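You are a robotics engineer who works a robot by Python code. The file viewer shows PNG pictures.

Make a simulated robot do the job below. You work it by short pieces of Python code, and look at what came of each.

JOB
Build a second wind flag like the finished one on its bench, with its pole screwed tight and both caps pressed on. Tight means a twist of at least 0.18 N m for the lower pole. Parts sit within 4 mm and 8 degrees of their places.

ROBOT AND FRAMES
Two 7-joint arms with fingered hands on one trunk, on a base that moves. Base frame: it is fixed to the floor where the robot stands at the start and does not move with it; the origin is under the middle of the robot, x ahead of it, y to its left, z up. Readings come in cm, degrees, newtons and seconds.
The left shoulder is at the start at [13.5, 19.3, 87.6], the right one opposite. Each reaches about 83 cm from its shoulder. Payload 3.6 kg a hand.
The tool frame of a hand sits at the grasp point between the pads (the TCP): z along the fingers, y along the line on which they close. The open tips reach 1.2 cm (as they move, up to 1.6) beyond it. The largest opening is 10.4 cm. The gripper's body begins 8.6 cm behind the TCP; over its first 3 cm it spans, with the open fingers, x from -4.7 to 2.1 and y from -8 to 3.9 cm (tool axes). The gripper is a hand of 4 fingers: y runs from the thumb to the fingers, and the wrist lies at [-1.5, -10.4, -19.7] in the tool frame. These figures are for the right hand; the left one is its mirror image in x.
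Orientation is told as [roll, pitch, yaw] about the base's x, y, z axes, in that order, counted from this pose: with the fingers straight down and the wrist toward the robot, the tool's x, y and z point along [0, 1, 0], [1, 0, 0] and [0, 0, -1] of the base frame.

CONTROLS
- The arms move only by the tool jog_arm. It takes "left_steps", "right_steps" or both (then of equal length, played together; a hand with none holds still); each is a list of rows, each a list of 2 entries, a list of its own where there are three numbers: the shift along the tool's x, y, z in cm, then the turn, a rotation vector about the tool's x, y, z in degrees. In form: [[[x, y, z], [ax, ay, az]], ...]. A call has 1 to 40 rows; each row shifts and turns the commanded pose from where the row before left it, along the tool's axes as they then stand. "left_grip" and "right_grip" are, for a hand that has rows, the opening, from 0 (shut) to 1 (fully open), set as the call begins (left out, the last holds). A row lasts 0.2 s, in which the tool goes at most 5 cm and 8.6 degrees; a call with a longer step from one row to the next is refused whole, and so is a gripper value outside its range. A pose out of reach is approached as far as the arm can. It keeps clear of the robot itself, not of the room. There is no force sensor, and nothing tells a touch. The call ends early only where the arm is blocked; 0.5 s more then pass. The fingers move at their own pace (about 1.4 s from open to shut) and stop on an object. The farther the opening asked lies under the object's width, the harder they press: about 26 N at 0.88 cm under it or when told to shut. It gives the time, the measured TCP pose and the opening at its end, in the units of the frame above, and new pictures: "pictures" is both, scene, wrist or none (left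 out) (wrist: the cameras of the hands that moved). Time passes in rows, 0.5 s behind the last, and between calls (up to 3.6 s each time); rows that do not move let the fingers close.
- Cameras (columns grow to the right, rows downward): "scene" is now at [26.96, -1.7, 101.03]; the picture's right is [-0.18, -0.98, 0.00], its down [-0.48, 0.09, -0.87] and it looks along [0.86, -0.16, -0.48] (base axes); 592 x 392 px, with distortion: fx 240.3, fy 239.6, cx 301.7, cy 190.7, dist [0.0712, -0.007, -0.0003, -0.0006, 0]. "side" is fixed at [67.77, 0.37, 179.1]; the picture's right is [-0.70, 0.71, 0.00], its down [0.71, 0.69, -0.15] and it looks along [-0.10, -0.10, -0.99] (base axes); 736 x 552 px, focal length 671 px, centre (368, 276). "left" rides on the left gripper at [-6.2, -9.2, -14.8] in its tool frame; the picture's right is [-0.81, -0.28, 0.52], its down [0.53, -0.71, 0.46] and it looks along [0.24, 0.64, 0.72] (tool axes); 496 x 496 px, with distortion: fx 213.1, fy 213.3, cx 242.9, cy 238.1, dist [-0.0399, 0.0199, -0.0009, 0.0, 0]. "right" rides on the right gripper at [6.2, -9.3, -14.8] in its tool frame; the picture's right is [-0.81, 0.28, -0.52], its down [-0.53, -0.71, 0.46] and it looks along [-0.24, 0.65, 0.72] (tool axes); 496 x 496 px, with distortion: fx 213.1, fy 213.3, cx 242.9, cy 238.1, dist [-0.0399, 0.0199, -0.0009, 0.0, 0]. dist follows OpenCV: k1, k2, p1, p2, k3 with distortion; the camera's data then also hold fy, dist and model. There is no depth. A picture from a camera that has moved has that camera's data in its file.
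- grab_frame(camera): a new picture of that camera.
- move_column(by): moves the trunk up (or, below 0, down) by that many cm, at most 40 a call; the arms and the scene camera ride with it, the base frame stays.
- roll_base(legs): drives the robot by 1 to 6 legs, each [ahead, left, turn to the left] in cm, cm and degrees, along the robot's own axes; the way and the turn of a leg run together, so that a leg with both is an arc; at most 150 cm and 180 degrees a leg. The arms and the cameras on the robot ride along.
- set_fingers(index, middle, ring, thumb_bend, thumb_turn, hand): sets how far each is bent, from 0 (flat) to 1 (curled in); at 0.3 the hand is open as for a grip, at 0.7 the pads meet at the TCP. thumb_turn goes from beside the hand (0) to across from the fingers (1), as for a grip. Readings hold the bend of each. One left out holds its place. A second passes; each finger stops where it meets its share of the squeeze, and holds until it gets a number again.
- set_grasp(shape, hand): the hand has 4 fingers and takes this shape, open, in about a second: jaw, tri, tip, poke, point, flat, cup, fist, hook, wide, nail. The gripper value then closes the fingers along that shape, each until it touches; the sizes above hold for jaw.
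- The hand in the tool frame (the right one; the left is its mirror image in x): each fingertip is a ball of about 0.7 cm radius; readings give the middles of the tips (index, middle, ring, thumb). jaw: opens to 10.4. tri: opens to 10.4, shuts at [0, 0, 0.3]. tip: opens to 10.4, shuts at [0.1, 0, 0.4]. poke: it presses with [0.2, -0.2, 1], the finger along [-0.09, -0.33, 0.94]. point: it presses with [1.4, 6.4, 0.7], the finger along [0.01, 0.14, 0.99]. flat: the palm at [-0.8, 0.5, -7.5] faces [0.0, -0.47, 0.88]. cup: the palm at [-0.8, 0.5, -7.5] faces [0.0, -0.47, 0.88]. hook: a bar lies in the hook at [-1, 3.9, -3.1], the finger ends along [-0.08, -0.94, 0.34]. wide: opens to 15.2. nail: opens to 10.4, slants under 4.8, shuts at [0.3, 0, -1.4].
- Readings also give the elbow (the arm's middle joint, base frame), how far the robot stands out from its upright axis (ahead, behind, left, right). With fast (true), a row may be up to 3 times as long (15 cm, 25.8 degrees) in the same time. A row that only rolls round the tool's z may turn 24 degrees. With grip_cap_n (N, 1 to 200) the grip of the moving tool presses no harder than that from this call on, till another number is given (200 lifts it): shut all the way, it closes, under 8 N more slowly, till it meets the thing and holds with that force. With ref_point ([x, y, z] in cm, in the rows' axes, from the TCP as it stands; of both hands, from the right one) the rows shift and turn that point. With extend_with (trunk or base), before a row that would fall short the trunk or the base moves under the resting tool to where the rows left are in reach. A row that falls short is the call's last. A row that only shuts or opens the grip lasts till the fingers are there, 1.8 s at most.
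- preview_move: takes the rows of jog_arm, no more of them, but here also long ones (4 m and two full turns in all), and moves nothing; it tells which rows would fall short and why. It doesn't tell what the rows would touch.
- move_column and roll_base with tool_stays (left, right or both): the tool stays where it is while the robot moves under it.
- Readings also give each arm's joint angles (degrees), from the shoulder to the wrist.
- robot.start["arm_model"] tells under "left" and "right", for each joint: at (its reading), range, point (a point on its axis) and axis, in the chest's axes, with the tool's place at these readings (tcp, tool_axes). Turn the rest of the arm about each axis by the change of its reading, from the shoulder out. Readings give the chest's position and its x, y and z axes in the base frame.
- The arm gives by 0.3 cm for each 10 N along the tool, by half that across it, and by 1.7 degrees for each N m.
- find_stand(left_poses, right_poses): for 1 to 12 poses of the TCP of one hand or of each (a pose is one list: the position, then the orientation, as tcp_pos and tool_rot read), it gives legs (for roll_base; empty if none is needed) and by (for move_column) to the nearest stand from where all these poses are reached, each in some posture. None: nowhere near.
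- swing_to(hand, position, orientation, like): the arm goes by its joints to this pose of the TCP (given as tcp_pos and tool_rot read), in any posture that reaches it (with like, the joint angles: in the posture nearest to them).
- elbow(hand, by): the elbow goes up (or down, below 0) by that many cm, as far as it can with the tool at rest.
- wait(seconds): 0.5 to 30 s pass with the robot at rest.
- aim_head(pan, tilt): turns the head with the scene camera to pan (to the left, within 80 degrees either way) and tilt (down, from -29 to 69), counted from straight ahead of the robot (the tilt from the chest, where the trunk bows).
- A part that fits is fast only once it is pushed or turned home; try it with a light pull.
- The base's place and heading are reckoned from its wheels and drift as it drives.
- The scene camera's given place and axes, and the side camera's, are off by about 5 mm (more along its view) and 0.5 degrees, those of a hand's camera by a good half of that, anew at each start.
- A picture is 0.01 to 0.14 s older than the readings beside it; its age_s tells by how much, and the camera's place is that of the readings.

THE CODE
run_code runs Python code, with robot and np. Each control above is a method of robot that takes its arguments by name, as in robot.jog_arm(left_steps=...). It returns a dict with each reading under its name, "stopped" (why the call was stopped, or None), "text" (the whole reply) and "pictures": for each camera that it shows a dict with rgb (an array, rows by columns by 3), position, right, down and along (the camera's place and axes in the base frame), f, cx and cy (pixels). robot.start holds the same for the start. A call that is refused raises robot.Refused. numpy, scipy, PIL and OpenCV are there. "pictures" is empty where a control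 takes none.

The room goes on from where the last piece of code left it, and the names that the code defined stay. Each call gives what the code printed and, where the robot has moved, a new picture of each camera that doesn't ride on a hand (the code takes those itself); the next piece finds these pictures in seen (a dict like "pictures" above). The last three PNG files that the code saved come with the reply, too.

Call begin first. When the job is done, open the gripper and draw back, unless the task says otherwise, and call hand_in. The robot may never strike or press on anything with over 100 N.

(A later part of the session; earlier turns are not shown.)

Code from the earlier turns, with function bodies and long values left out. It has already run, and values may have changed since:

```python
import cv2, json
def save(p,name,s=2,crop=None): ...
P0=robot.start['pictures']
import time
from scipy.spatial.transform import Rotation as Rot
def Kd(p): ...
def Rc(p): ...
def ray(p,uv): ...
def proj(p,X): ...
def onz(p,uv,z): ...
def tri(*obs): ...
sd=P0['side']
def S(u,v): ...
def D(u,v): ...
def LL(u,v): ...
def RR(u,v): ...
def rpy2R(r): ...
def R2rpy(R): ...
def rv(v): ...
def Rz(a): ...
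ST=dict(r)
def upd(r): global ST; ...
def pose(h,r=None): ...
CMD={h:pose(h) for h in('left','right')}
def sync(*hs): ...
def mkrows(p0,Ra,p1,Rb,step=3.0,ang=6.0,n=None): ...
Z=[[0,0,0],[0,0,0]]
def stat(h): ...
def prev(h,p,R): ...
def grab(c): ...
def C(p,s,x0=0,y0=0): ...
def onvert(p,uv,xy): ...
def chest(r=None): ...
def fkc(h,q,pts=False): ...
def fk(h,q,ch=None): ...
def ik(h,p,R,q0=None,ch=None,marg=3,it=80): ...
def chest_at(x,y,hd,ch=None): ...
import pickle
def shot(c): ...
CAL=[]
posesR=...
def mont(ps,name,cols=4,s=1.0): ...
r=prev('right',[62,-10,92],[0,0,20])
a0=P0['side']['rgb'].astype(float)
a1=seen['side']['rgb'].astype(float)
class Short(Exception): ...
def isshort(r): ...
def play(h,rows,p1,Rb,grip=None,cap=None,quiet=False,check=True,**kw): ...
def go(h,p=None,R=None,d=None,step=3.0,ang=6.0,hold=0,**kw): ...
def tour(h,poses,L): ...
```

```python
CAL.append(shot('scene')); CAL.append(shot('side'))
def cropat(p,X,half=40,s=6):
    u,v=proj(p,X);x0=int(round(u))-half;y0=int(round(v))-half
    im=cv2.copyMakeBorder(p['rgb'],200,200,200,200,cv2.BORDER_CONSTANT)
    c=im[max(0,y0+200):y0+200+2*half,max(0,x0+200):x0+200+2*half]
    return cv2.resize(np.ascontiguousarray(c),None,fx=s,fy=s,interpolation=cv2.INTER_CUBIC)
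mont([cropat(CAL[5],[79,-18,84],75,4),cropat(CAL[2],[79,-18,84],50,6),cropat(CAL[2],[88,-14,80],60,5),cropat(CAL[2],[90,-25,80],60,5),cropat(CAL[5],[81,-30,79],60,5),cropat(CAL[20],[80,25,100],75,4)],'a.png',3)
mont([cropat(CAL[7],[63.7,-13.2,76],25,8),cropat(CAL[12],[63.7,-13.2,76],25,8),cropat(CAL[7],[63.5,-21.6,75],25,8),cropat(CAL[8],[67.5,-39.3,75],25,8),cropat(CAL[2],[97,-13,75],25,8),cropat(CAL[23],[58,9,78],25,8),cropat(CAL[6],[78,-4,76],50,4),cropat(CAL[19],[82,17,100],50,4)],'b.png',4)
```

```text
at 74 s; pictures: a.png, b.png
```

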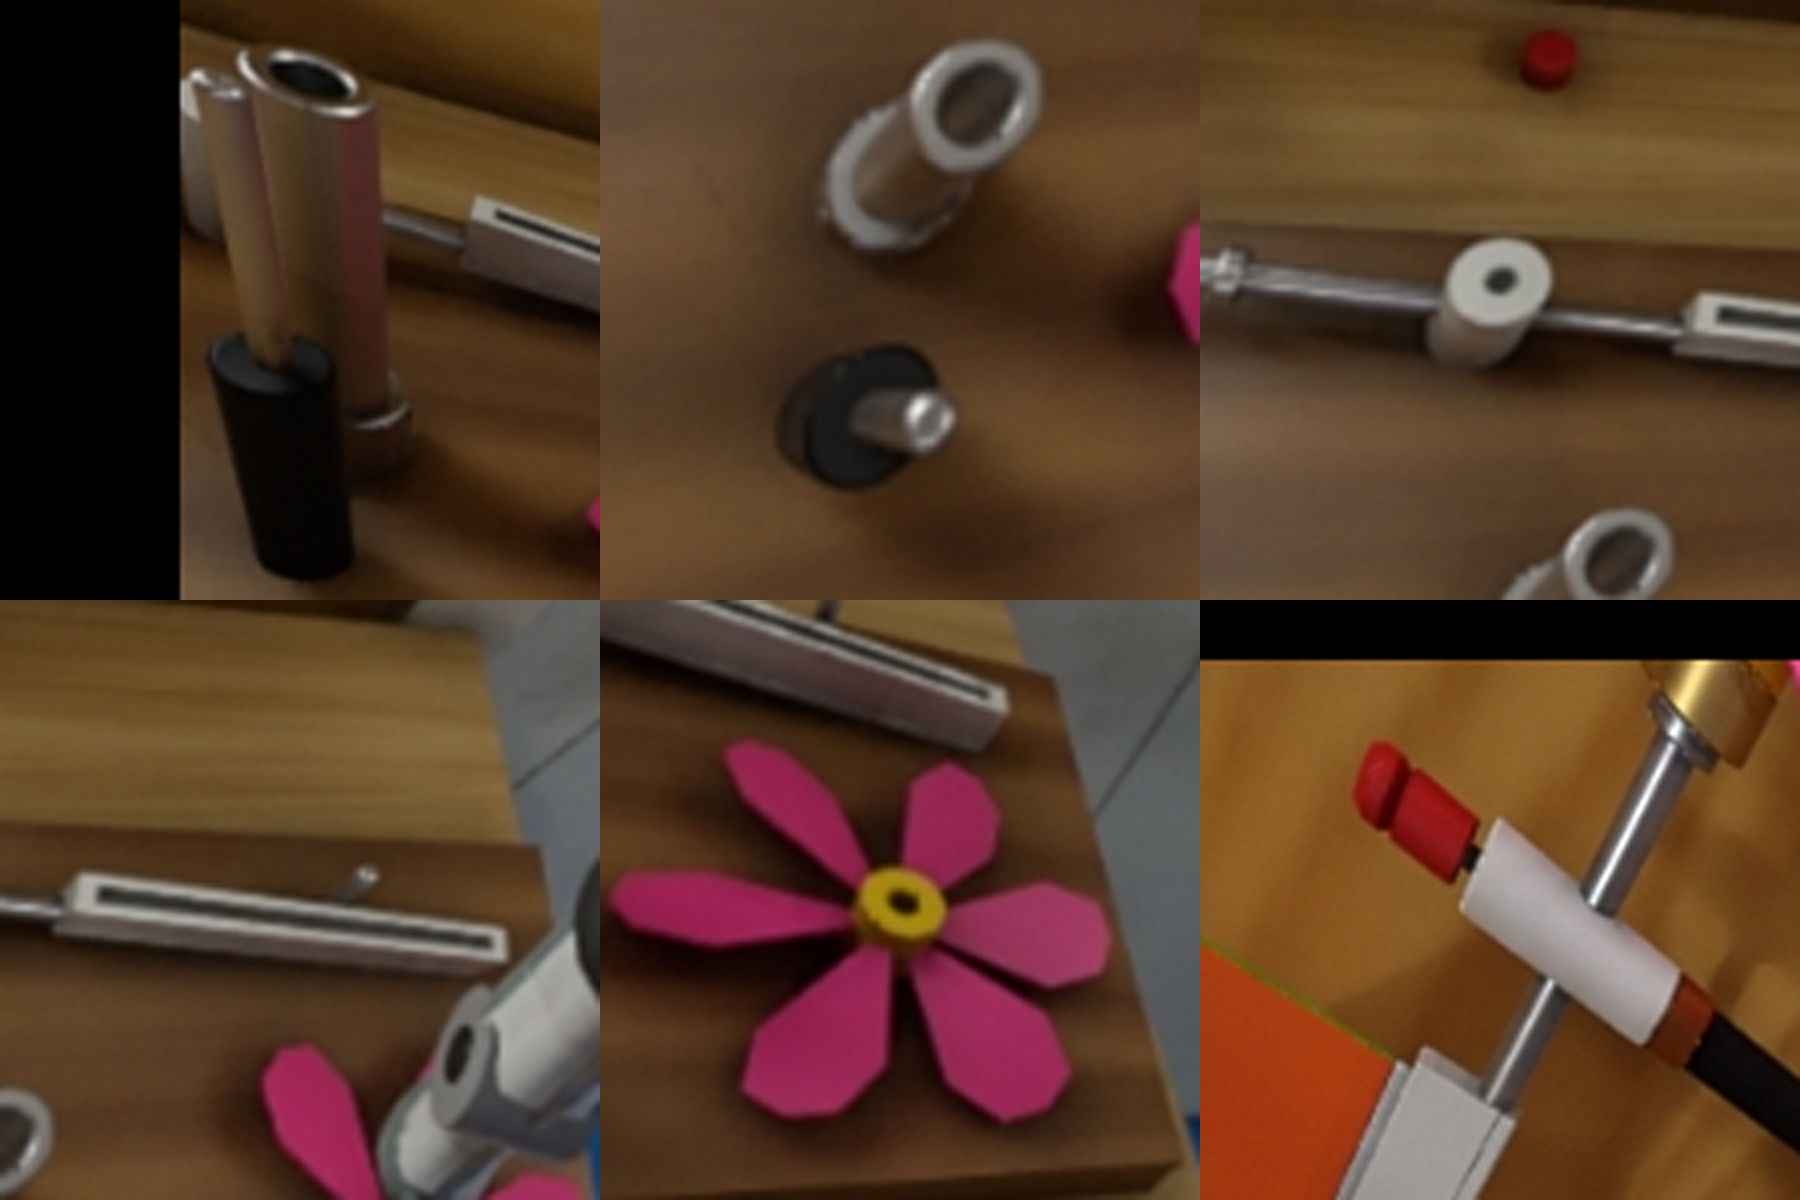

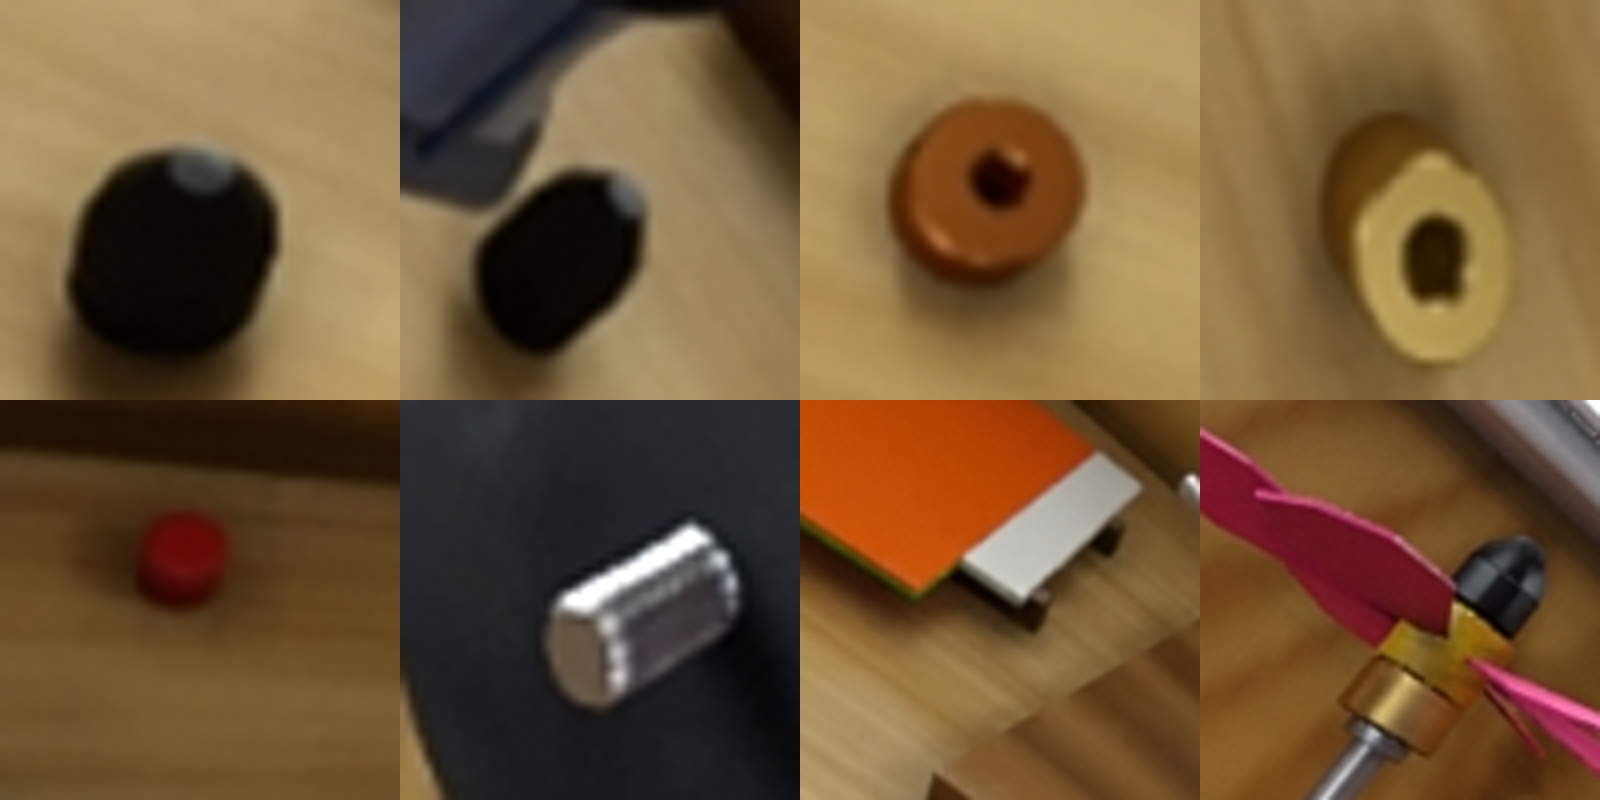

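```python
from scipy.ndimage import map_coordinates, gaussian_filter
# camera corrections: 6 numbers (shift cm, turn deg) in the camera's own frame
CC={c:np.zeros(6) for c in('left','right','scene','side')}
def rod(w): return cv2.Rodrigues(np.radians(np.asarray(w,float)))[0]
def campose(p,cc=None,dv=None):
    cc=CC[p['cam']] if cc is None else cc
    Rm=Rc(p).T; U,_,Vt=np.linalg.svd(Rm); Rm=U@Vt
    c=np.array(p['position'],float)+Rm@cc[:3]; Rm=Rm@rod(cc[3:])
    dv=p.get('dv') if dv is None else dv
    if dv is not None:
        o=np.array(p['st'][p['cam']+'_tcp_pos'],float) if p['cam'] in('left','right') else c
        Q=rod(dv[3:]); c=o+Q@(c-o)+dv[:3]; Rm=Q@Rm
    return c,Rm
def prj(p,cp,X):
    Y=(np.atleast_2d(X)-cp[0])@cp[1]; z=np.maximum(Y[:,2],1e-3); x=Y[:,0]/z;y=Y[:,1]/z
    d=p.get('dist',np.zeros(5)); r2=np.minimum(x*x+y*y,4);k=1+d[0]*r2+d[1]*r2*r2
    xd=x*k+2*d[2]*x*y+d[3]*(r2+2*x*x);yd=y*k+d[2]*(r2+2*y*y)+2*d[3]*x*y
    return np.c_[p['f']*xd+p['cx'],p.get('fy',p['f'])*yd+p['cy']]
def proj(p,X): return prj(p,campose(p),np.array(X,float)).squeeze()
def ray(p,uv):
    K,d=Kd(p); c,Rm=campose(p)
    x=cv2.undistortPointsIter(np.array([[uv]],float),K,d,None,None,(3,50,1e-9))[0,0]
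    v=Rm@np.array([x[0],x[1],1.]); return c,v/np.linalg.norm(v)
for k in P0: P0[k]['cam']=k
EZ=np.array([0,0,1.])
def unit(v): v=np.array(v,float); return v/np.linalg.norm(v)
def basis(c,ax,cam):
    v=cam-c; u=v-(v@ax)*ax; D=np.linalg.norm(u); u=u/D; return u,np.cross(ax,u),D
def circ(c,r,cam,part='all',ax=EZ,n=24):
    c=np.array(c,float);u,w,D=basis(c,ax,cam)
    a0=np.arccos(min(r/D,1))
    if part=='all': t=np.linspace(0,2*np.pi,n,endpoint=False)
    elif part=='near': t=np.linspace(-1,1,n//2)*a0*0.85
    else: t=np.pi+np.linspace(-1,1,n//2)*(np.pi-a0)*0.92
    X=c+r*(np.cos(t)[:,None]*u+np.sin(t)[:,None]*w);T=-np.sin(t)[:,None]*u+np.cos(t)[:,None]*w
    return X,T
def sil(c,r,s0,s1,cam,ax=EZ,n=8,sides=(1,-1)):
    c=np.array(c,float);u,w,D=basis(c,ax,cam);a0=np.arccos(min(r/D,1));s=np.linspace(s0,s1,n)
    X=np.vstack([c+r*(np.cos(a0)*u+sg*np.sin(a0)*w)+s[:,None]*ax for sg in sides]);return X,np.tile(ax,(len(X),1))
def seg(a,b,n=12,m=0.08):
    a=np.array(a,float);b=np.array(b,float);t=np.linspace(m,1-m,n)[:,None];return a+t*(b-a),np.tile(unit(b-a),(n,1))
def cat(*fs): return np.vstack([f[0] for f in fs]),np.vstack([f[1] for f in fs])
def prep(p):
    if 'g' not in p: p['g']=gaussian_filter(p['rgb'].astype(np.float32),(0.6,0.6,0))
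    return p['g']
def find_edges(p,uv,nr,rng):
    g=prep(p);t=np.arange(-rng-0.75,rng+0.76,0.25);tg=np.c_[-nr[:,1],nr[:,0]]
    prof=0
    for o in(-0.7,0,0.7):
        Q=uv[:,None,:]+t[None,:,None]*nr[:,None,:]+o*tg[:,None,:]
        prof=prof+np.stack([map_coordinates(g[...,k],[Q[...,1],Q[...,0]],order=1,mode='nearest') for k in range(3)],-1)/3
    G=np.linalg.norm(prof[:,4:]-prof[:,:-4],axis=-1);tt=t[2:-2]
    pk=(G[:,1:-1]>=G[:,:-2])&(G[:,1:-1]>=G[:,2:])
    sc_=np.where(pk,G[:,1:-1]*np.exp(-0.5*(tt[1:-1]/(0.8*rng))**2),0);i=sc_.argmax(1)+1;k=np.arange(len(i))
    a,b,c=G[k,i-1],G[k,i],G[k,i+1];off=tt[i]+0.25*0.5*(a-c)/np.minimum(a-2*b+c,-1e-6)
    return off,np.where(sc_.max(1)>0,b,0)
HM={}
m=np.zeros((496,496),np.uint8)
cv2.fillPoly(m,[np.array([[496,195],[450,208],[380,185],[315,172],[285,185],[240,220],[245,250],[243,290],[215,322],[197,355],[210,375],[255,358],[290,325],[325,295],[350,340],[390,370],[400,410],[465,496],[496,496]])],1)
HM['right']=cv2.dilate(m,np.ones((7,7),np.uint8));HM['left']=np.roll(HM['right'][:,::-1],-9,1);HM['left'][:,-12:]=0
def measure(p,feats,P,rng,mask=True,minG=10):
    cp=campose(p);out={}
    H,W=p['rgb'].shape[:2]
    for n,f in feats.items():
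        if n in p.get('skip',()): continue
        XT=f(P,cp[0],p) if f.__code__.co_argcount==3 else f(P,cp[0])
        if XT is None: continue
        X,T=XT;uv=prj(p,cp,X);d=prj(p,cp,X+0.01*T)-uv;d/=np.linalg.norm(d,axis=1)[:,None]+1e-12;nr=np.c_[-d[:,1],d[:,0]]
        Y=(X-cp[0])@cp[1]
        ok=(uv[:,0]>4)&(uv[:,0]<W-5)&(uv[:,1]>4)&(uv[:,1]<H-5)&(Y[:,2]>0.5*np.linalg.norm(Y,axis=1))
        mk=p.get('mask',HM.get(p['cam']) if mask else None)
        if mk is not None: ok&=mk[np.clip(uv[:,1].astype(int),0,H-1),np.clip(uv[:,0].astype(int),0,W-1)]==0
        if ok.sum()<2: continue
        idx=np.where(ok)[0];off,G=find_edges(p,uv[idx],nr[idx],rng);k=G>minG
        if k.sum()<2: continue
        idx=idx[k];out[n]=(idx,uv[idx]+off[k,None]*nr[idx],nr[idx],np.minimum(G[k]/30,1))
    return out
def callf(f,P,c,p): return f(P,c,p) if f.__code__.co_argcount==3 else f(P,c)
def resid(p,feats,P,M,cp,only=None):
    rs=[]
    for n,(idx,tg,nr,w) in M.items():
        if only is not None and n not in only: rs.append(None); continue
        X=callf(feats[n],P,cp[0],p)[0][idx];rs.append(((prj(p,cp,X)-tg)*nr).sum(1))
    return rs
def overlay(p,feats,P,X=None,half=40,s=6,M=None):
    cp=campose(p)
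    if X is None: x0=y0=0;im=cv2.resize(p['rgb'],None,fx=s,fy=s,interpolation=cv2.INTER_CUBIC)
    else:
        u,v=proj(p,X);x0=int(round(u))-half;y0=int(round(v))-half;im=cropat(p,X,half,s).copy()
    for n,f in feats.items():
        XT=callf(f,P,cp[0],p)
        if XT is None: continue
        Y=(XT[0]-cp[0])@cp[1]
        for q in prj(p,cp,XT[0][Y[:,2]>0.4*np.linalg.norm(Y,axis=1)]): cv2.circle(im,(int((q[0]-x0+.5)*s*16-8),int((q[1]-y0+.5)*s*16-8)),20,(0,255,0),-1,cv2.LINE_AA,4)
    return im
def A(*a): return np.array(a,float)
P={'zb':A(74.5),'blue':A(68.5,15.3,2.9,1.5,0.6),'base':A(57.9,9.1,6.5,1.5,0.2),'stud':A(0.5,4.7),'washer':A(63.55,-21.6,1.05,0.8,0.35),'brass':A(67.5,-39.3,1.05,1.2,0.35),
   'red':A(97.2,-12.9,0.8,1.5),'nose':A(63.75,-13.2,0.85,2.5),'hub':A(87.8,-14.05,1.05,81.1,0.35),'prop':A(80.8,-30.15,1.05,79.2,0.35),'low':A(81,-17.9,0.85,87.95,0.5),'up':A(77.3,-18.1,0.75,83.6,0.3,90.06),
   'bench':A(44.2,24.6,63.75,-44.6,105.8,-32.8,85.9,36.4)}
def D0(u,v,z): return onz(sd,D(u,v)[1],z)
P['vane']=np.r_[D0(1075,805,76.2)[:2],D0(889,731,76.2)[:2],D0(767,1034,76.2)[:2],D0(828,1060,76.2)[:2],76.2]
P['board']=np.r_[D0(871,564,76.55)[:2],D0(392,251,76.55)[:2],D0(168,573,76.55)[:2],D0(655,895,76.55)[:2],76.55]
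def puck(n,hole=True):
    def f(P,cam):
        v=P[n];z=P['zb'][0];L=[circ([v[0],v[1],z+v[3]],v[2],cam,'far'),circ([v[0],v[1],z],v[2],cam,'near')]
        if hole: L.append(circ([v[0],v[1],z+v[3]],v[4],cam,n=12))
        return cat(*L)
    return f
def poly(n,z,edges):
    def f(P,cam):
        v=P[n];zz=P['zb'][0] if z is None else v[z];c=[[v[2*i],v[2*i+1],zz] for i in range(4)]
        return cat(*[seg(c[i],c[(i+1)%4],20) for i in edges])
    return f
FE={'blue':puck('blue'),'washer':puck('washer'),'brass':puck('brass'),'red':puck('red',False),
 'base':lambda P,c:cat(circ([*P['base'][:2],P['zb'][0]+P['base'][3]],P['base'][2],c,'far',n=48),circ([*P['base'][:2],P['zb'][0]+P['base'][4]],P['base'][2],c,'near',n=48)),
 'stud':lambda P,c:cat(sil([*P['base'][:2],P['zb'][0]],P['stud'][0],2.2,4.2,c,n=5),circ([*P['base'][:2],P['zb'][0]+P['stud'][1]],P['stud'][0],c,'far',n=12)),
 'nose':lambda P,c:cat(circ([*P['nose'][:2],P['zb'][0]],P['nose'][2],c,'near'),sil([*P['nose'][:2],P['zb'][0]],P['nose'][2],0.2,1.2,c,n=4)),
 'hub':lambda P,c:cat(circ([*P['hub'][:2],P['hub'][3]],P['hub'][2],c,'far'),circ([*P['hub'][:2],P['hub'][3]],P['hub'][4],c,n=12)),
 'prop':lambda P,c:cat(circ([*P['prop'][:2],P['prop'][3]],P['prop'][2],c,'far'),circ([*P['prop'][:2],P['prop'][3]],P['prop'][4],c,n=12)),
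 'low':lambda P,c:cat(circ([*P['low'][:2],P['low'][3]],P['low'][2],c,'far'),sil([*P['low'][:2],0],P['low'][2],80,87,c)),
 'up':lambda P,c:cat(sil([*P['up'][:2],0],P['up'][2],77.2,82,c),circ([*P['up'][:2],P['board'][8]],P['up'][2],c,'near',n=12)),
 'bench':poly('bench',None,(0,1,3)),'vane':poly('vane',8,(0,2,3)),'board':poly('board',8,(0,1,3))}
mont([overlay(CAL[i],FE,P,s=2) for i in(1,9,18,22)],'a.png',2,0.9)
```

```text
at 74 s; pictures: a.png
```

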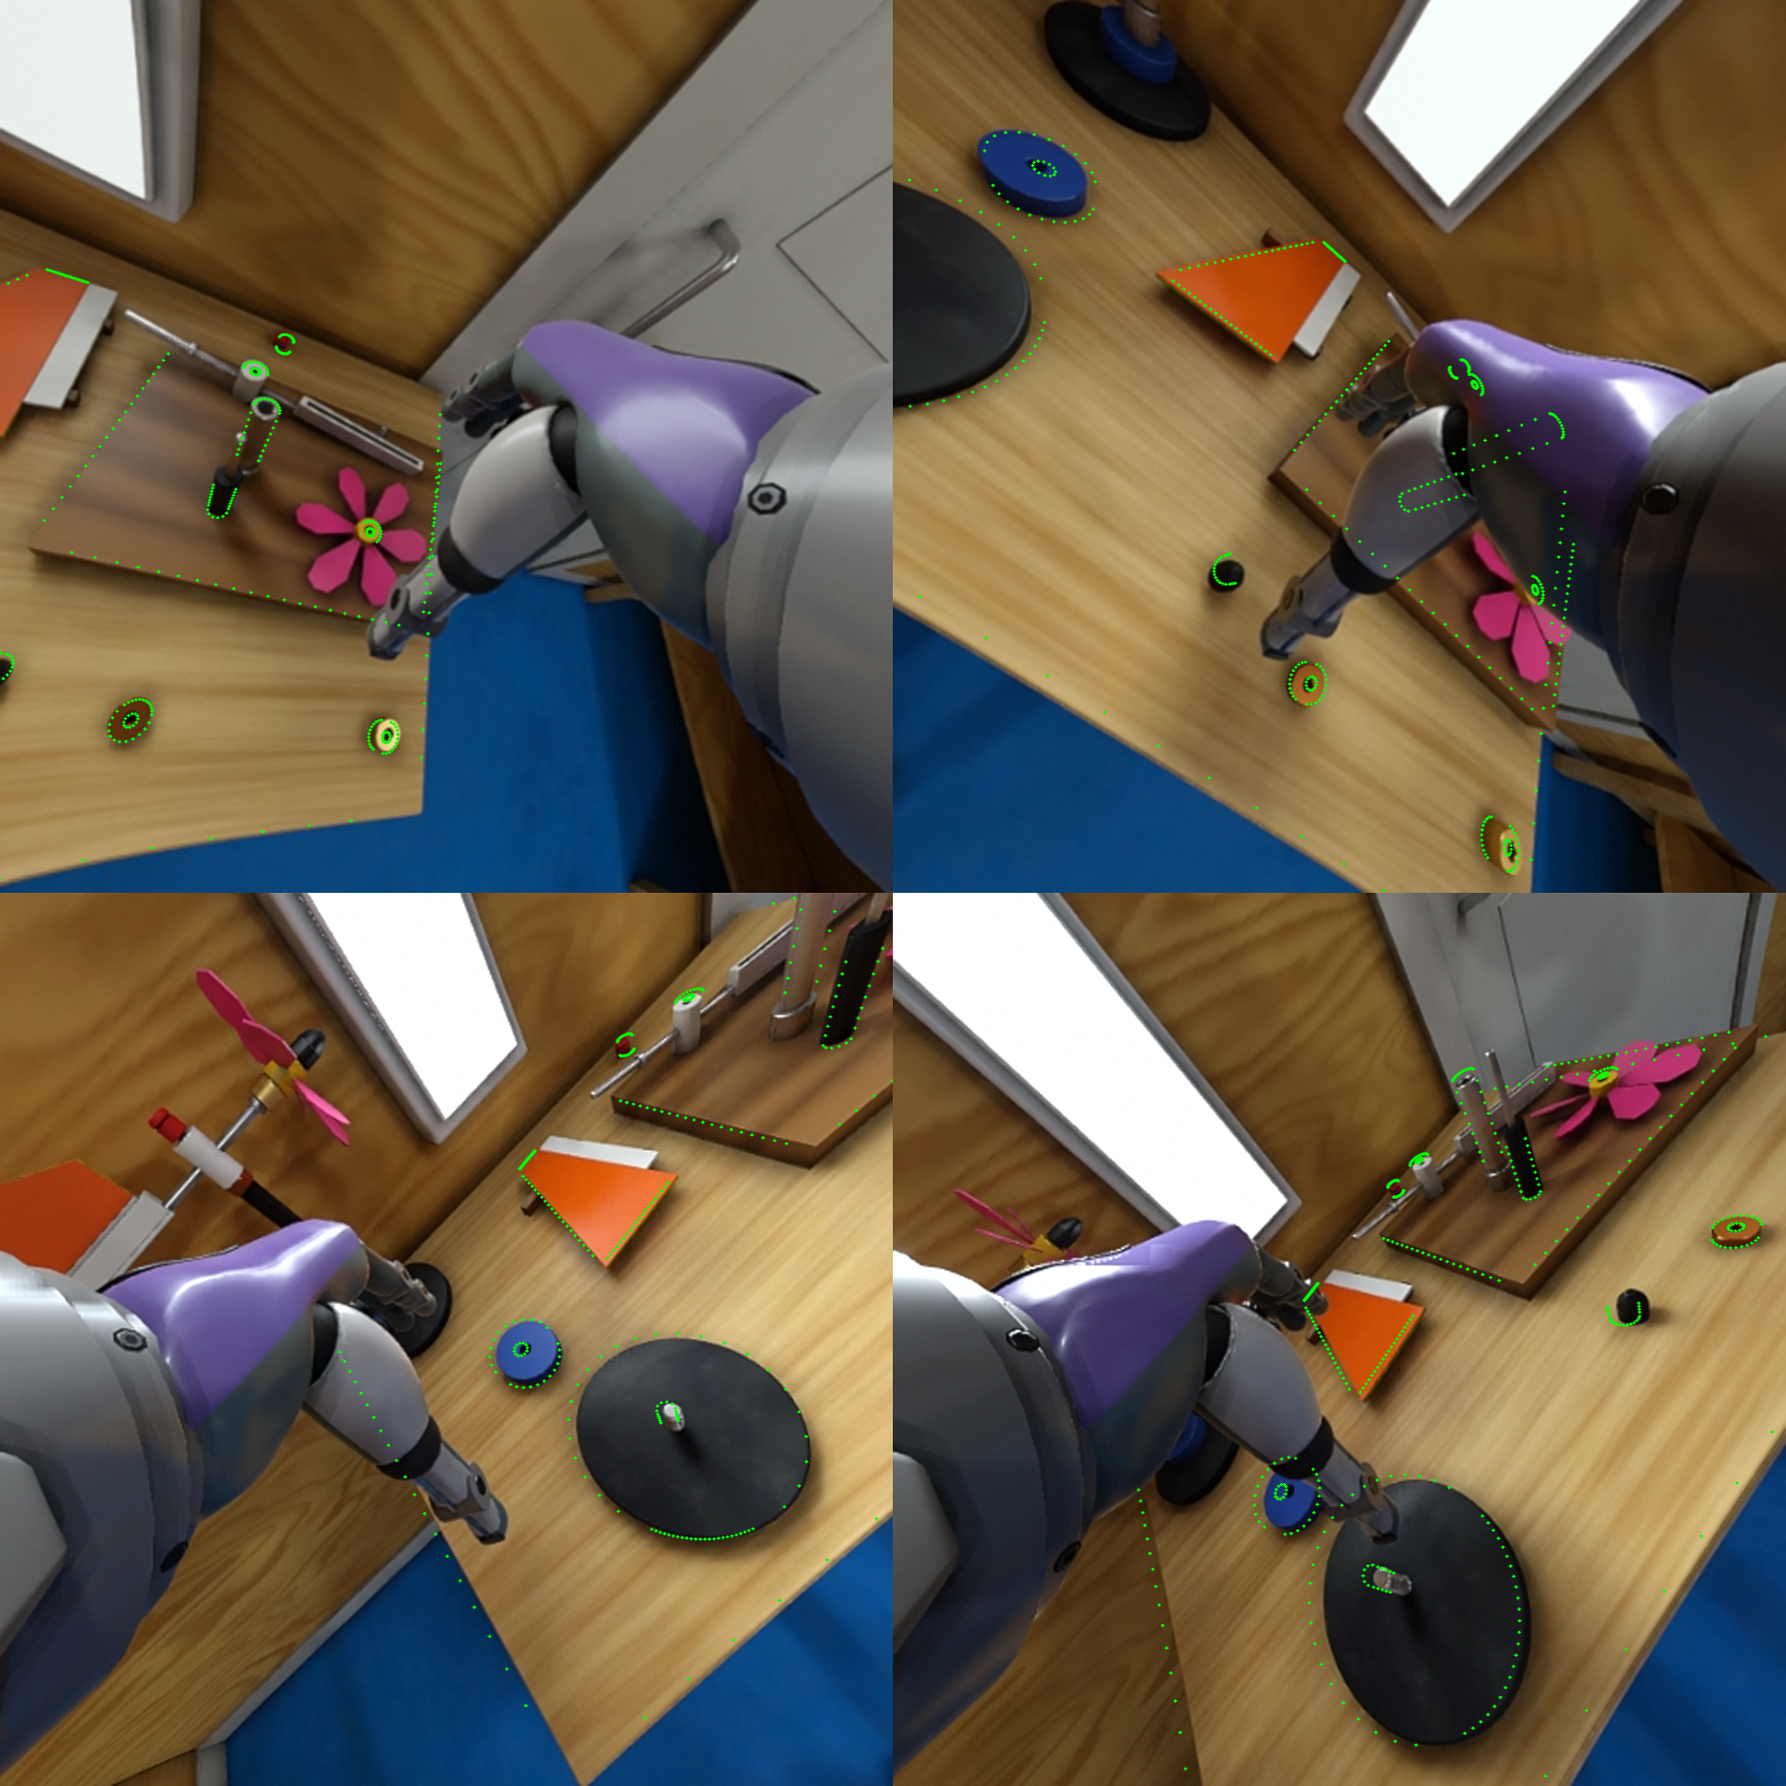

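```python
def slab(n,ztop,zbot,edges,N=20):
    def f(P,cam,p):
        v=P[n];c=np.array([[v[2*i],v[2*i+1]] for i in range(4)]);L=[]
        key='out_'+n
        if key not in p:
            cen=c.mean(0);o=[]
            for i in range(4):
                d=c[(i+1)%4]-c[i];nn=np.array([-d[1],d[0]]);nn*=np.sign(nn@(c[i]-cen));o.append(nn@(cam[:2]-c[i])>0)
            p[key]=o
        for i in edges:
            z=zbot(P) if p[key][i] else ztop(P)
            if z is None: continue
            L.append(seg([*c[i],z],[*c[(i+1)%4],z],N))
        return cat(*L) if L else None
    return f
FE['bench']=slab('bench',lambda P:P['zb'][0],lambda P:None,(0,1,3),30)
FE['board']=slab('board',lambda P:P['board'][8],lambda P:P['zb'][0],(0,3))
P['vane']=np.r_[P['vane'][:9],0.25]
FE['vane']=slab('vane',lambda P:P['vane'][8],lambda P:P['vane'][8]-P['vane'][9],(0,2,3),12)
def fit(views,feats,P,free,rngs=(4,3,2,2),cams=(),dvs=None,prior=None,sig=0.35,verbose=True,mask=True,minG=10):
    """free: names in P (or (name,indices)); dvs: (cm,deg) prior for per-view corrections"""
    fr=[]
    for f in free:
        if isinstance(f,str): fr+=[(f,i) for i in range(len(P[f]))]
        else: fr+=[(f[0],i) for i in f[1]]
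    P0_={k:v.copy() for k,v in P.items()};nP=len(fr);nC=6*len(cams);nV=6*len(views) if dvs else 0;N=nP+nC+nV
    dep={}
    for it,rng in enumerate(rngs):
        Ms=[measure(p,feats,P,rng,mask,minG) for p in views]
        for inner in range(2):
            H=np.zeros((N,N));g=np.zeros(N);allr=[]
            for vi,(p,M) in enumerate(zip(views,Ms)):
                if not M: continue
                cp=campose(p);rs=resid(p,feats,P,M,cp);r0=np.concatenate(rs);w=np.concatenate([m[3] for m in M.values()])
                c=max(0.5,rng/4);w=w/(1+(r0/c)**2)/sig**2*p.get('wt',1);allr.append(r0)
                cols=[];J=[]
                for j,(n,i) in enumerate(fr):
                    only=dep.get((vi,it,j))
                    if only is not None and not only: continue
                    P[n][i]+=1e-3;r1=resid(p,feats,P,M,cp,only);P[n][i]-=1e-3
                    if only is None: dep[(vi,it,j)]={k for k,a,b in zip(M,r1,rs) if np.abs(a-b).max()>1e-9}
                    J.append((np.concatenate([a if a is not None else b for a,b in zip(r1,rs)])-r0)/1e-3);cols.append(j)
                X=np.vstack([callf(feats[n],P,cp[0],p)[0][m[0]] for n,m in M.items()]);tg=np.vstack([m[1] for m in M.values()]);nr=np.vstack([m[2] for m in M.values()])
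                rr=lambda cp:((prj(p,cp,X)-tg)*nr).sum(1)
                if p['cam'] in cams:
                    for i in range(6):
                        cc=CC[p['cam']].copy();cc[i]+=1e-3;J.append((rr(campose(p,cc))-r0)/1e-3);cols.append(nP+6*cams.index(p['cam'])+i)
                if dvs and p['cam']!='side':
                    if p.get('dv') is None: p['dv']=np.zeros(6)
                    for i in range(6):
                        dv=p['dv'].copy();dv[i]+=1e-3;J.append((rr(campose(p,None,dv))-r0)/1e-3);cols.append(nP+nC+6*vi+i)
                if not J: continue
                J=np.array(J).T;H[np.ix_(cols,cols)]+=J.T@(J*w[:,None]);g[cols]+=J.T@(w*r0)
            for j,(n,i) in enumerate(fr):
                s=(prior or {}).get(n,1.0);s=s[i] if np.ndim(s) else s;H[j,j]+=1/s**2;g[j]+=(P[n][i]-P0_[n][i])/s**2
            for k,cn in enumerate(cams):
                for i in range(6): j=nP+6*k+i;H[j,j]+=1/0.5**2;g[j]+=CC[cn][i]/0.5**2
            if dvs:
                for vi,p in enumerate(views):
                    for i in range(6):
                        j=nP+nC+6*vi+i;s=dvs[i//3];H[j,j]+=1/s**2;g[j]+=(p['dv'][i] if p.get('dv') is not None else 0)/s**2
            dx=-np.linalg.solve(H,g)
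            for j,(n,i) in enumerate(fr): P[n][i]+=dx[j]
            for k,cn in enumerate(cams): CC[cn]+=dx[nP+6*k:nP+6*k+6]
            if dvs:
                for vi,p in enumerate(views):
                    if p.get('dv') is not None: p['dv']+=dx[nP+nC+6*vi:nP+nC+6*vi+6]
        r=np.concatenate(allr)
        if verbose and (verbose>1 or it==len(rngs)-1): print('rng',rng,'n',len(r),'med|r| %.3f'%np.median(np.abs(r)),'frac>1px %.2f'%(np.abs(r)>1).mean())
    sd_=np.sqrt(np.diag(np.linalg.inv(H)))
    return {k:round(float(s),3) for k,s in zip(fr,sd_)},sd_[nP:nP+nC]
t0=time.time()
P['blue'][2]=2.7;P['base'][2]=6.3;P['nose'][:2]=[63.3,-13.4]
s=fit(CAL,FE,P,list(P),rngs=(8,6,4,3,2,2),cams=('left','right','scene','side'),dvs=(0.08,0.08),verbose=2)
print(time.time()-t0)
for k in P: print(k,P[k])
for k in CC: print(k,CC[k])
print(s[1])
for p in CAL: print(p['cam'],p.get('dv'))
```

```text
rng 8 n 7439 med|r| 0.619 frac>1px 0.36
rng 6 n 7412 med|r| 0.310 frac>1px 0.22
rng 4 n 7411 med|r| 0.233 frac>1px 0.15
rng 3 n 7350 med|r| 0.201 frac>1px 0.10
rng 2 n 7266 med|r| 0.172 frac>1px 0.06
rng 2 n 7257 med|r| 0.168 frac>1px 0.06
87.12924790382385
zb [74.32]
blue [68.19 15.02  2.75  1.51  0.51]
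base [57.36  8.85  6.45  1.21  0.15]
stud [0.49 5.02]
washer [ 63.55 -21.84   1.08   0.82   0.34]
brass [ 67.54 -39.36   0.54   1.78   0.43]
red [ 97.18 -12.66   0.71   1.68]
nose [ 63.4  -13.69   0.86   2.5 ]
hub [ 87.91 -14.17   1.07  80.74   0.3 ]
prop [ 80.94 -30.32   1.07  78.93   0.4 ]
low [ 81.17 -18.05   0.9   87.15   0.5 ]
up [ 77.39 -18.4    0.86  83.6    0.3   90.06]
bench [ 43.54  24.12  63.72 -45.41 105.88 -33.11  85.92  36.28]
vane [70.79  5.64 74.8  -3.52 89.51  2.67 88.2   5.64 76.09  0.01]
board [ 69.61 -10.4   75.8  -39.24  95.26 -35.07  89.06  -6.27  76.75]
left [-0.06 -0.01 -0.41 -0.14  0.04  0.08]
right [ 0.14  0.2   0.24 -0.15 -0.05 -0.2 ]
scene [ 0.4  -0.09  0.72 -0.51  0.42 -0.15]
side [ 0.23  0.22 -0.04  0.43 -0.21 -0.56]
[0.05 0.06 0.07 0.04 0.04 0.05 0.06 0.05 0.06 0.04 0.04 0.04 0.09 0.11 0.1  0.09 0.1  0.09 0.13 0.11 0.11 0.06 0.07 0.06]
right [-0.01 -0.12 -0.08  0.03  0.09  0.02]
right [-0.04  0.01  0.08 -0.01 -0.07 -0.02]
right [-0.1  -0.01 -0.13 -0.04 -0.09  0.09]
right [-0.2  -0.02  0.05  0.08  0.08 -0.07]
right [-0.08 -0.02 -0.14  0.05  0.03 -0.05]
right [ 0.23 -0.03 -0.01 -0.09 -0.06  0.07]
right [ 0.06  0.05  0.04  0.   -0.08  0.05]
right [-0.04 -0.13  0.06 -0.02  0.07 -0.01]
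right [-0.    0.    0.    0.07  0.02 -0.01]
right [ 0.08 -0.03 -0.01 -0.07 -0.02  0.06]
right [-0.13  0.11  0.05 -0.04  0.03  0.07]
right [-0.04 -0.02  0.14 -0.04  0.03  0.09]
right [-0.03 -0.05  0.03 -0.01  0.08 -0.04]
right [-0.09 -0.07  0.04 -0.05  0.02 -0.08]
right [-0.01  0.02 -0.09 -0.13 -0.06 -0.19]
right [ 0.08 -0.12  0.02 -0.11  0.    0.04]
right [ 0.14 -0.01 -0.03  0.08 -0.01 -0.04]
left [-0.04 -0.04 -0.1  -0.08 -0.06  0.  ]
left [-0.03  0.04  0.02 -0.    0.02 -0.04]
left [-0.04 -0.08 -0.   -0.02 -0.02  0.07]
left [-0.08 -0.04  0.05  0.08  0.01 -0.04]
left [ 0.03  0.03  0.05 -0.05 -0.02 -0.05]
left [ 0.11  0.08  0.18  0.05 -0.01  0.01]
left [ 0.    0.01 -0.03  0.03  0.17  0.05]
left [ 0.03 -0.09 -0.06 -0.07 -0.1  -0.03]
left [-0.03 -0.03 -0.08 -0.03  0.06  0.09]
scene [ 0.02 -0.01 -0.01 -0.01  0.01 -0.  ]
side None
at 74 s; pictures: none, as the robot has not moved
```

```python
P['brass']=A(67.55,-39.5,1.08,1.25,0.35)
s=fit(CAL,FE,P,['brass'],rngs=(2,2,1.5))
s=fit(CAL,FE,P,list(P),rngs=(1.5,1.5),cams=('left','right','scene','side'),dvs=(0.09,0.08))
for k in P: print(k,P[k])
for k in CC: print(k,CC[k])
for i,p in enumerate(CAL[:26]):
    h=p['cam'];pr,Rr_=pose(h,p['st']);pt=pr+p['dv'][:3];Rt=rod(p['dv'][3:])@Rr_
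    if i<4 or i>=14:
        print(i,h,'true-read',p['dv'],'true-cmd',pt-p['cmd'][h][0],Rot.from_matrix(Rt@p['cmd'][h][1].T).as_rotvec(degrees=True))
mont([overlay(CAL[i],FE,P,X,25,8) for i,X in((8,[67.5,-39.5,75]),(7,[63.5,-21.8,75]),(7,[63.4,-13.7,75]),(2,[97.2,-12.7,75]),(23,[57.4,8.9,78]),(2,[81,-18,86]),(2,[88,-14,80]),(5,[81,-30,79]))],'a.png',4)
```

```text
rng 1.5 n 7127 med|r| 0.161 frac>1px 0.04
rng 1.5 n 7117 med|r| 0.153 frac>1px 0.03
zb [74.29]
blue [68.27 15.15  2.76  1.51  0.51]
base [57.41  8.98  6.46  1.22  0.11]
stud [0.49 5.02]
washer [ 63.57 -21.77   1.09   0.79   0.34]
brass [ 67.7  -39.68   1.1    1.22   0.42]
red [ 97.28 -12.61   0.71   1.65]
nose [ 63.43 -13.61   0.86   2.5 ]
hub [ 88.   -14.12   1.07  80.7    0.3 ]
prop [ 81.02 -30.3    1.08  78.86   0.4 ]
low [ 81.23 -18.01   0.9   87.11   0.5 ]
up [ 77.45 -18.35   0.86  83.6    0.3   90.06]
bench [ 43.56  24.28  63.74 -45.36 105.93 -33.1   85.89  36.41]
vane [70.86  5.75 74.88 -3.47 89.61  2.73 88.3   5.72 76.05  0.02]
board [ 69.65 -10.31  75.79 -39.26  95.26 -35.07  89.06  -6.22  76.69]
left [-0.15  0.03 -0.39 -0.13  0.04  0.15]
right [ 0.11  0.16  0.26 -0.15 -0.04 -0.13]
scene [ 0.33 -0.05  0.69 -0.44  0.4  -0.05]
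side [ 0.15  0.34 -0.2   0.45 -0.15 -0.51]
0 right true-read [-0.04 -0.12 -0.08  0.04  0.07 -0.02] true-cmd [ 0.05  0.04 -0.06] [-0.11  0.24 -0.12]
1 right true-read [-0.01  0.02  0.11 -0.    0.02  0.03] true-cmd [0.04 0.12 0.14] [-0.2   0.02  0.23]
2 right true-read [-0.09  0.01 -0.11 -0.03 -0.05  0.13] true-cmd [ 0.1   0.05 -0.13] [ 0.07 -0.08  0.03]
3 right true-read [-0.15 -0.03  0.01  0.08  0.03  0.05] true-cmd [-0.06 -0.1  -0.08] [0.23 0.19 0.05]
14 right true-read [-0.01  0.07 -0.08 -0.1  -0.06 -0.21] true-cmd [-0.01  0.12  0.16] [ 0.02 -0.13 -0.11]
15 right true-read [ 0.07 -0.12  0.02 -0.04  0.01  0.02] true-cmd [ 0.09 -0.25  0.17] [ 0.22 -0.35  0.12]
16 right true-read [ 0.11 -0.01  0.    0.08  0.   -0.04] true-cmd [ 0.38 -0.21  0.08] [ 0.46 -0.44  0.16]
17 left true-read [ 0.   -0.03 -0.09 -0.07 -0.1   0.  ] true-cmd [-0.14 -0.17 -0.53] [ 0.03 -0.08 -0.2 ]
18 left true-read [ 0.01  0.06  0.02  0.   -0.   -0.06] true-cmd [ 0.32  0.17 -0.28] [ 0.4   0.2  -0.06]
19 left true-read [-0.04 -0.06  0.   -0.   -0.02  0.07] true-cmd [ 0.27 -0.02 -0.14] [0.16 0.13 0.17]
20 left true-read [ 0.   -0.01  0.04  0.03  0.02 -0.08] true-cmd [-0.03  0.02 -0.06] [-0.2   0.05  0.14]
21 left true-read [-0.05  0.06  0.08  0.01 -0.    0.03] true-cmd [0.17 0.09 0.13] [ 0.03 -0.14 -0.17]
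22 left true-read [ 0.11  0.08  0.16  0.03  0.01 -0.01] true-cmd [0.15 0.04 0.15] [-0.19 -0.16 -0.04]
23 left true-read [-0.01  0.   -0.08  0.03  0.15  0.04] true-cmd [ 0.03 -0.08 -0.26] [0.26 0.18 0.14]
24 left true-read [-0.03 -0.02 -0.02 -0.04 -0.09 -0.02] true-cmd [ 0.02  0.13 -0.07] [ 0.18 -0.04 -0.24]
25 left true-read [-0.01 -0.02 -0.08 -0.04  0.03  0.07] true-cmd [0.04 0.08 0.03] [-0.33 -0.48  0.19]
at 74 s; pictures: a.png
```

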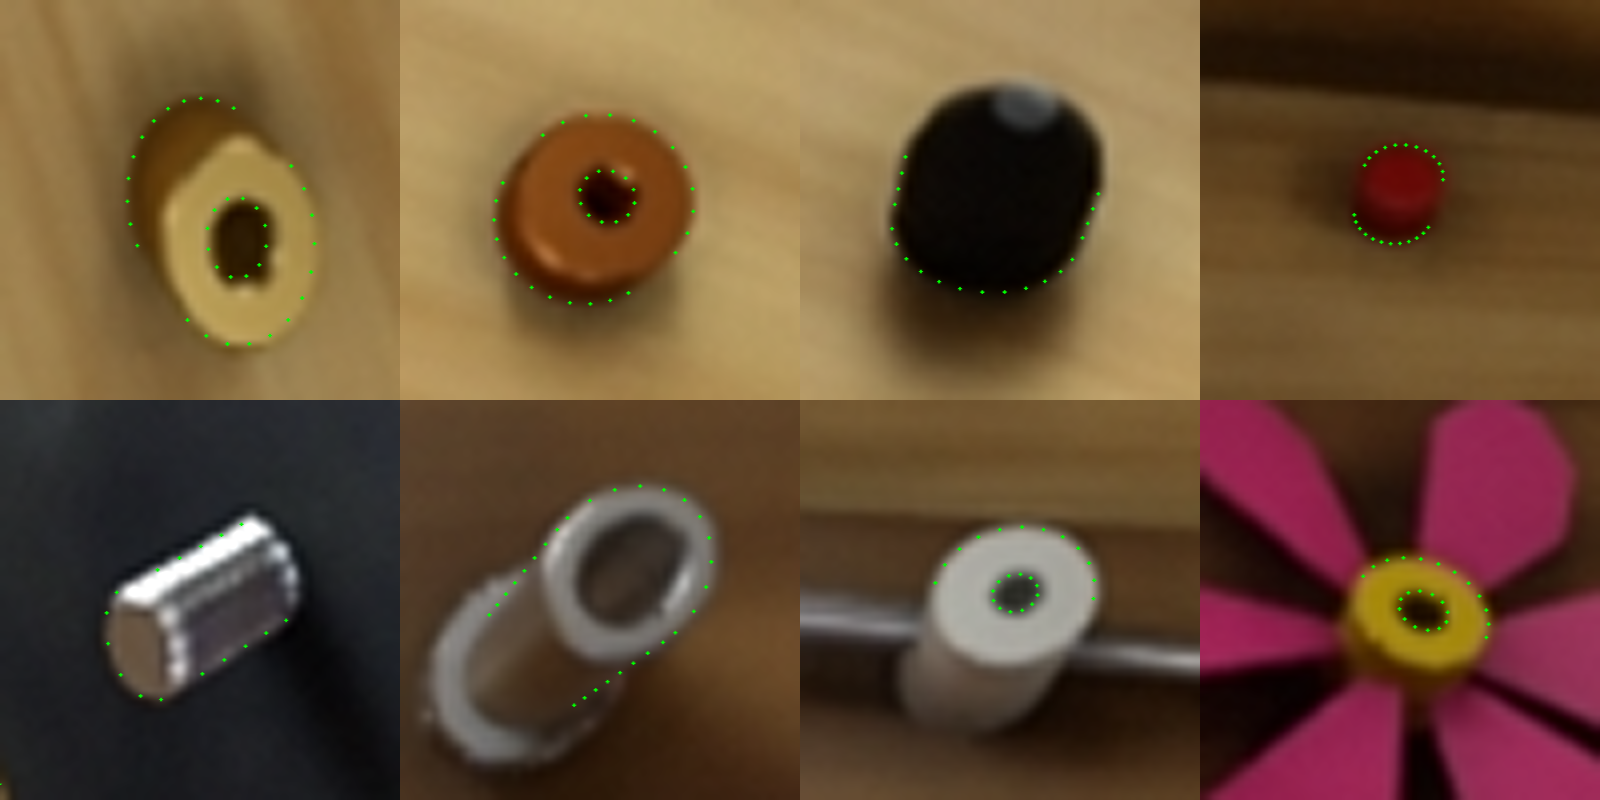

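```python
pickle.dump((CAL,P,CC),open('cal.pkl','wb'))
TIPS={};ims=[]
for sh in('tri','tip','nail','jaw'):
    upd(robot.set_grasp(shape=sh,hand='right'))
    for g in(0.6,0.4,0.3,0.2,0.1):
        go('right',hold=1,grip=g,quiet=True)
        TIPS[sh,g]=np.array(ST['right_fingertips']);print(sh,g,ST['right_gripper_width'],ST['right_fingertips'],ST['right_bend'])
        if g==0.2: ims.append(cropat(shot('right'),pose('right')[0],70,4))
mont(ims,'a.png',4,0.8)
```

```text
tri 0.6 6.26 [[0.83, 3.92, 0.32], [-0.93, 3.78, 0.33], [-2.51, -0.76, -5.47], [0.02, -3.87, 0.33]] [0.45, 0.46, 0.95, 0.46, 0.99]
tri 0.4 4.07 [[0.89, 2.78, 0.4], [-0.91, 2.77, 0.35], [-2.51, -0.76, -5.47], [-0.02, -2.76, 0.29]] [0.54, 0.54, 0.95, 0.53, 1.0]
tri 0.3 3.05 [[0.89, 2.22, 0.42], [-0.88, 2.2, 0.39], [-2.51, -0.76, -5.47], [0.01, -2.25, 0.28]] [0.58, 0.58, 0.95, 0.59, 1.0]
tri 0.2 2.05 [[0.94, 1.71, 0.41], [-0.83, 1.64, 0.44], [-2.55, -0.75, -5.56], [0.04, -1.86, 0.23]] [0.62, 0.62, 0.95, 0.63, 1.0]
tri 0.1 1.0 [[0.87, 1.21, 0.4], [-0.92, 1.19, 0.4], [-2.52, -0.69, -5.5], [0.07, -1.19, 0.18]] [0.65, 0.66, 0.95, 0.66, 1.0]
tip 0.6 6.17 [[-0.02, 3.77, 0.46], [-0.89, -0.29, -4.67], [-2.43, -0.63, -5.59], [0.0, -3.85, 0.27]] [0.46, 0.93, 0.95, 0.46, 1.0]
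tip 0.4 4.28 [[0.04, 2.75, 0.32], [-0.9, -0.39, -4.66], [-2.48, -0.75, -5.44], [0.04, -2.94, 0.32]] [0.54, 0.93, 0.95, 0.53, 1.0]
tip 0.3 3.05 [[0.05, 2.12, 0.4], [-0.9, -0.39, -4.66], [-2.41, -0.67, -5.59], [-0.01, -2.3, 0.38]] [0.58, 0.93, 0.95, 0.58, 1.0]
tip 0.2 1.75 [[0.09, 1.36, 0.41], [-0.87, -0.37, -4.84], [-2.41, -0.67, -5.59], [-0.01, -1.49, 0.13]] [0.64, 0.93, 0.96, 0.64, 1.0]
tip 0.1 0.91 [[0.08, 1.11, 0.4], [-0.91, -0.37, -4.75], [-2.41, -0.67, -5.59], [-0.07, -1.19, 0.37]] [0.66, 0.93, 0.95, 0.67, 1.0]
nail 0.6 6.23 [[0.04, 3.83, -0.36], [-0.9, -0.25, -4.76], [-2.54, -0.68, -5.55], [0.05, -3.89, -0.44]] [0.49, 0.93, 0.95, 0.38, 1.0]
nail 0.4 4.12 [[0.07, 2.85, -1.4], [-0.91, -0.37, -4.78], [-2.54, -0.68, -5.55], [0.08, -2.8, -1.56]] [0.64, 0.93, 0.95, 0.42, 1.0]
nail 0.3 3.05 [[0.2, 2.2, -1.45], [-0.91, -0.37, -4.78], [-2.54, -0.68, -5.55], [0.17, -2.29, -1.49]] [0.7, 0.93, 0.95, 0.5, 1.0]
nail 0.2 2.09 [[0.24, 1.81, -1.43], [-0.91, -0.37, -4.78], [-2.55, -0.68, -5.62], [0.19, -1.71, -1.47]] [0.72, 0.93, 0.95, 0.5, 1.0]
nail 0.1 0.95 [[0.43, 1.01, -1.52], [-0.85, -0.4, -4.75], [-2.56, -0.77, -5.71], [0.33, -1.04, -1.55]] [0.75, 0.94, 0.96, 0.5, 1.0]
jaw 0.6 6.16 [[0.59, 3.85, 0.46], [-1.13, 3.85, 0.4], [-2.69, 3.9, -0.04], [0.0, -3.88, 0.25]] [0.46, 0.46, 0.46, 0.46, 0.99]
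jaw 0.4 4.22 [[0.49, 2.68, 0.38], [-1.08, 2.76, 0.35], [-2.68, 2.85, 0.0], [0.0, -2.8, 0.33]] [0.54, 0.54, 0.54, 0.53, 1.0]
jaw 0.3 2.92 [[0.59, 2.23, 0.44], [-1.17, 2.34, 0.42], [-2.71, 2.37, 0.07], [0.03, -2.15, 0.32]] [0.58, 0.58, 0.58, 0.59, 1.0]
jaw 0.2 1.88 [[0.58, 1.7, 0.44], [-1.11, 1.83, 0.49], [-2.71, 1.75, -0.02], [0.02, -1.72, 0.34]] [0.62, 0.62, 0.62, 0.64, 1.0]
jaw 0.1 1.01 [[0.59, 1.22, 0.44], [-1.11, 1.26, 0.34], [-2.72, 1.27, -0.01], [-0.01, -1.22, 0.33]] [0.66, 0.66, 0.66, 0.66, 1.0]
at 103 s; pictures: scene, side, a.png
```

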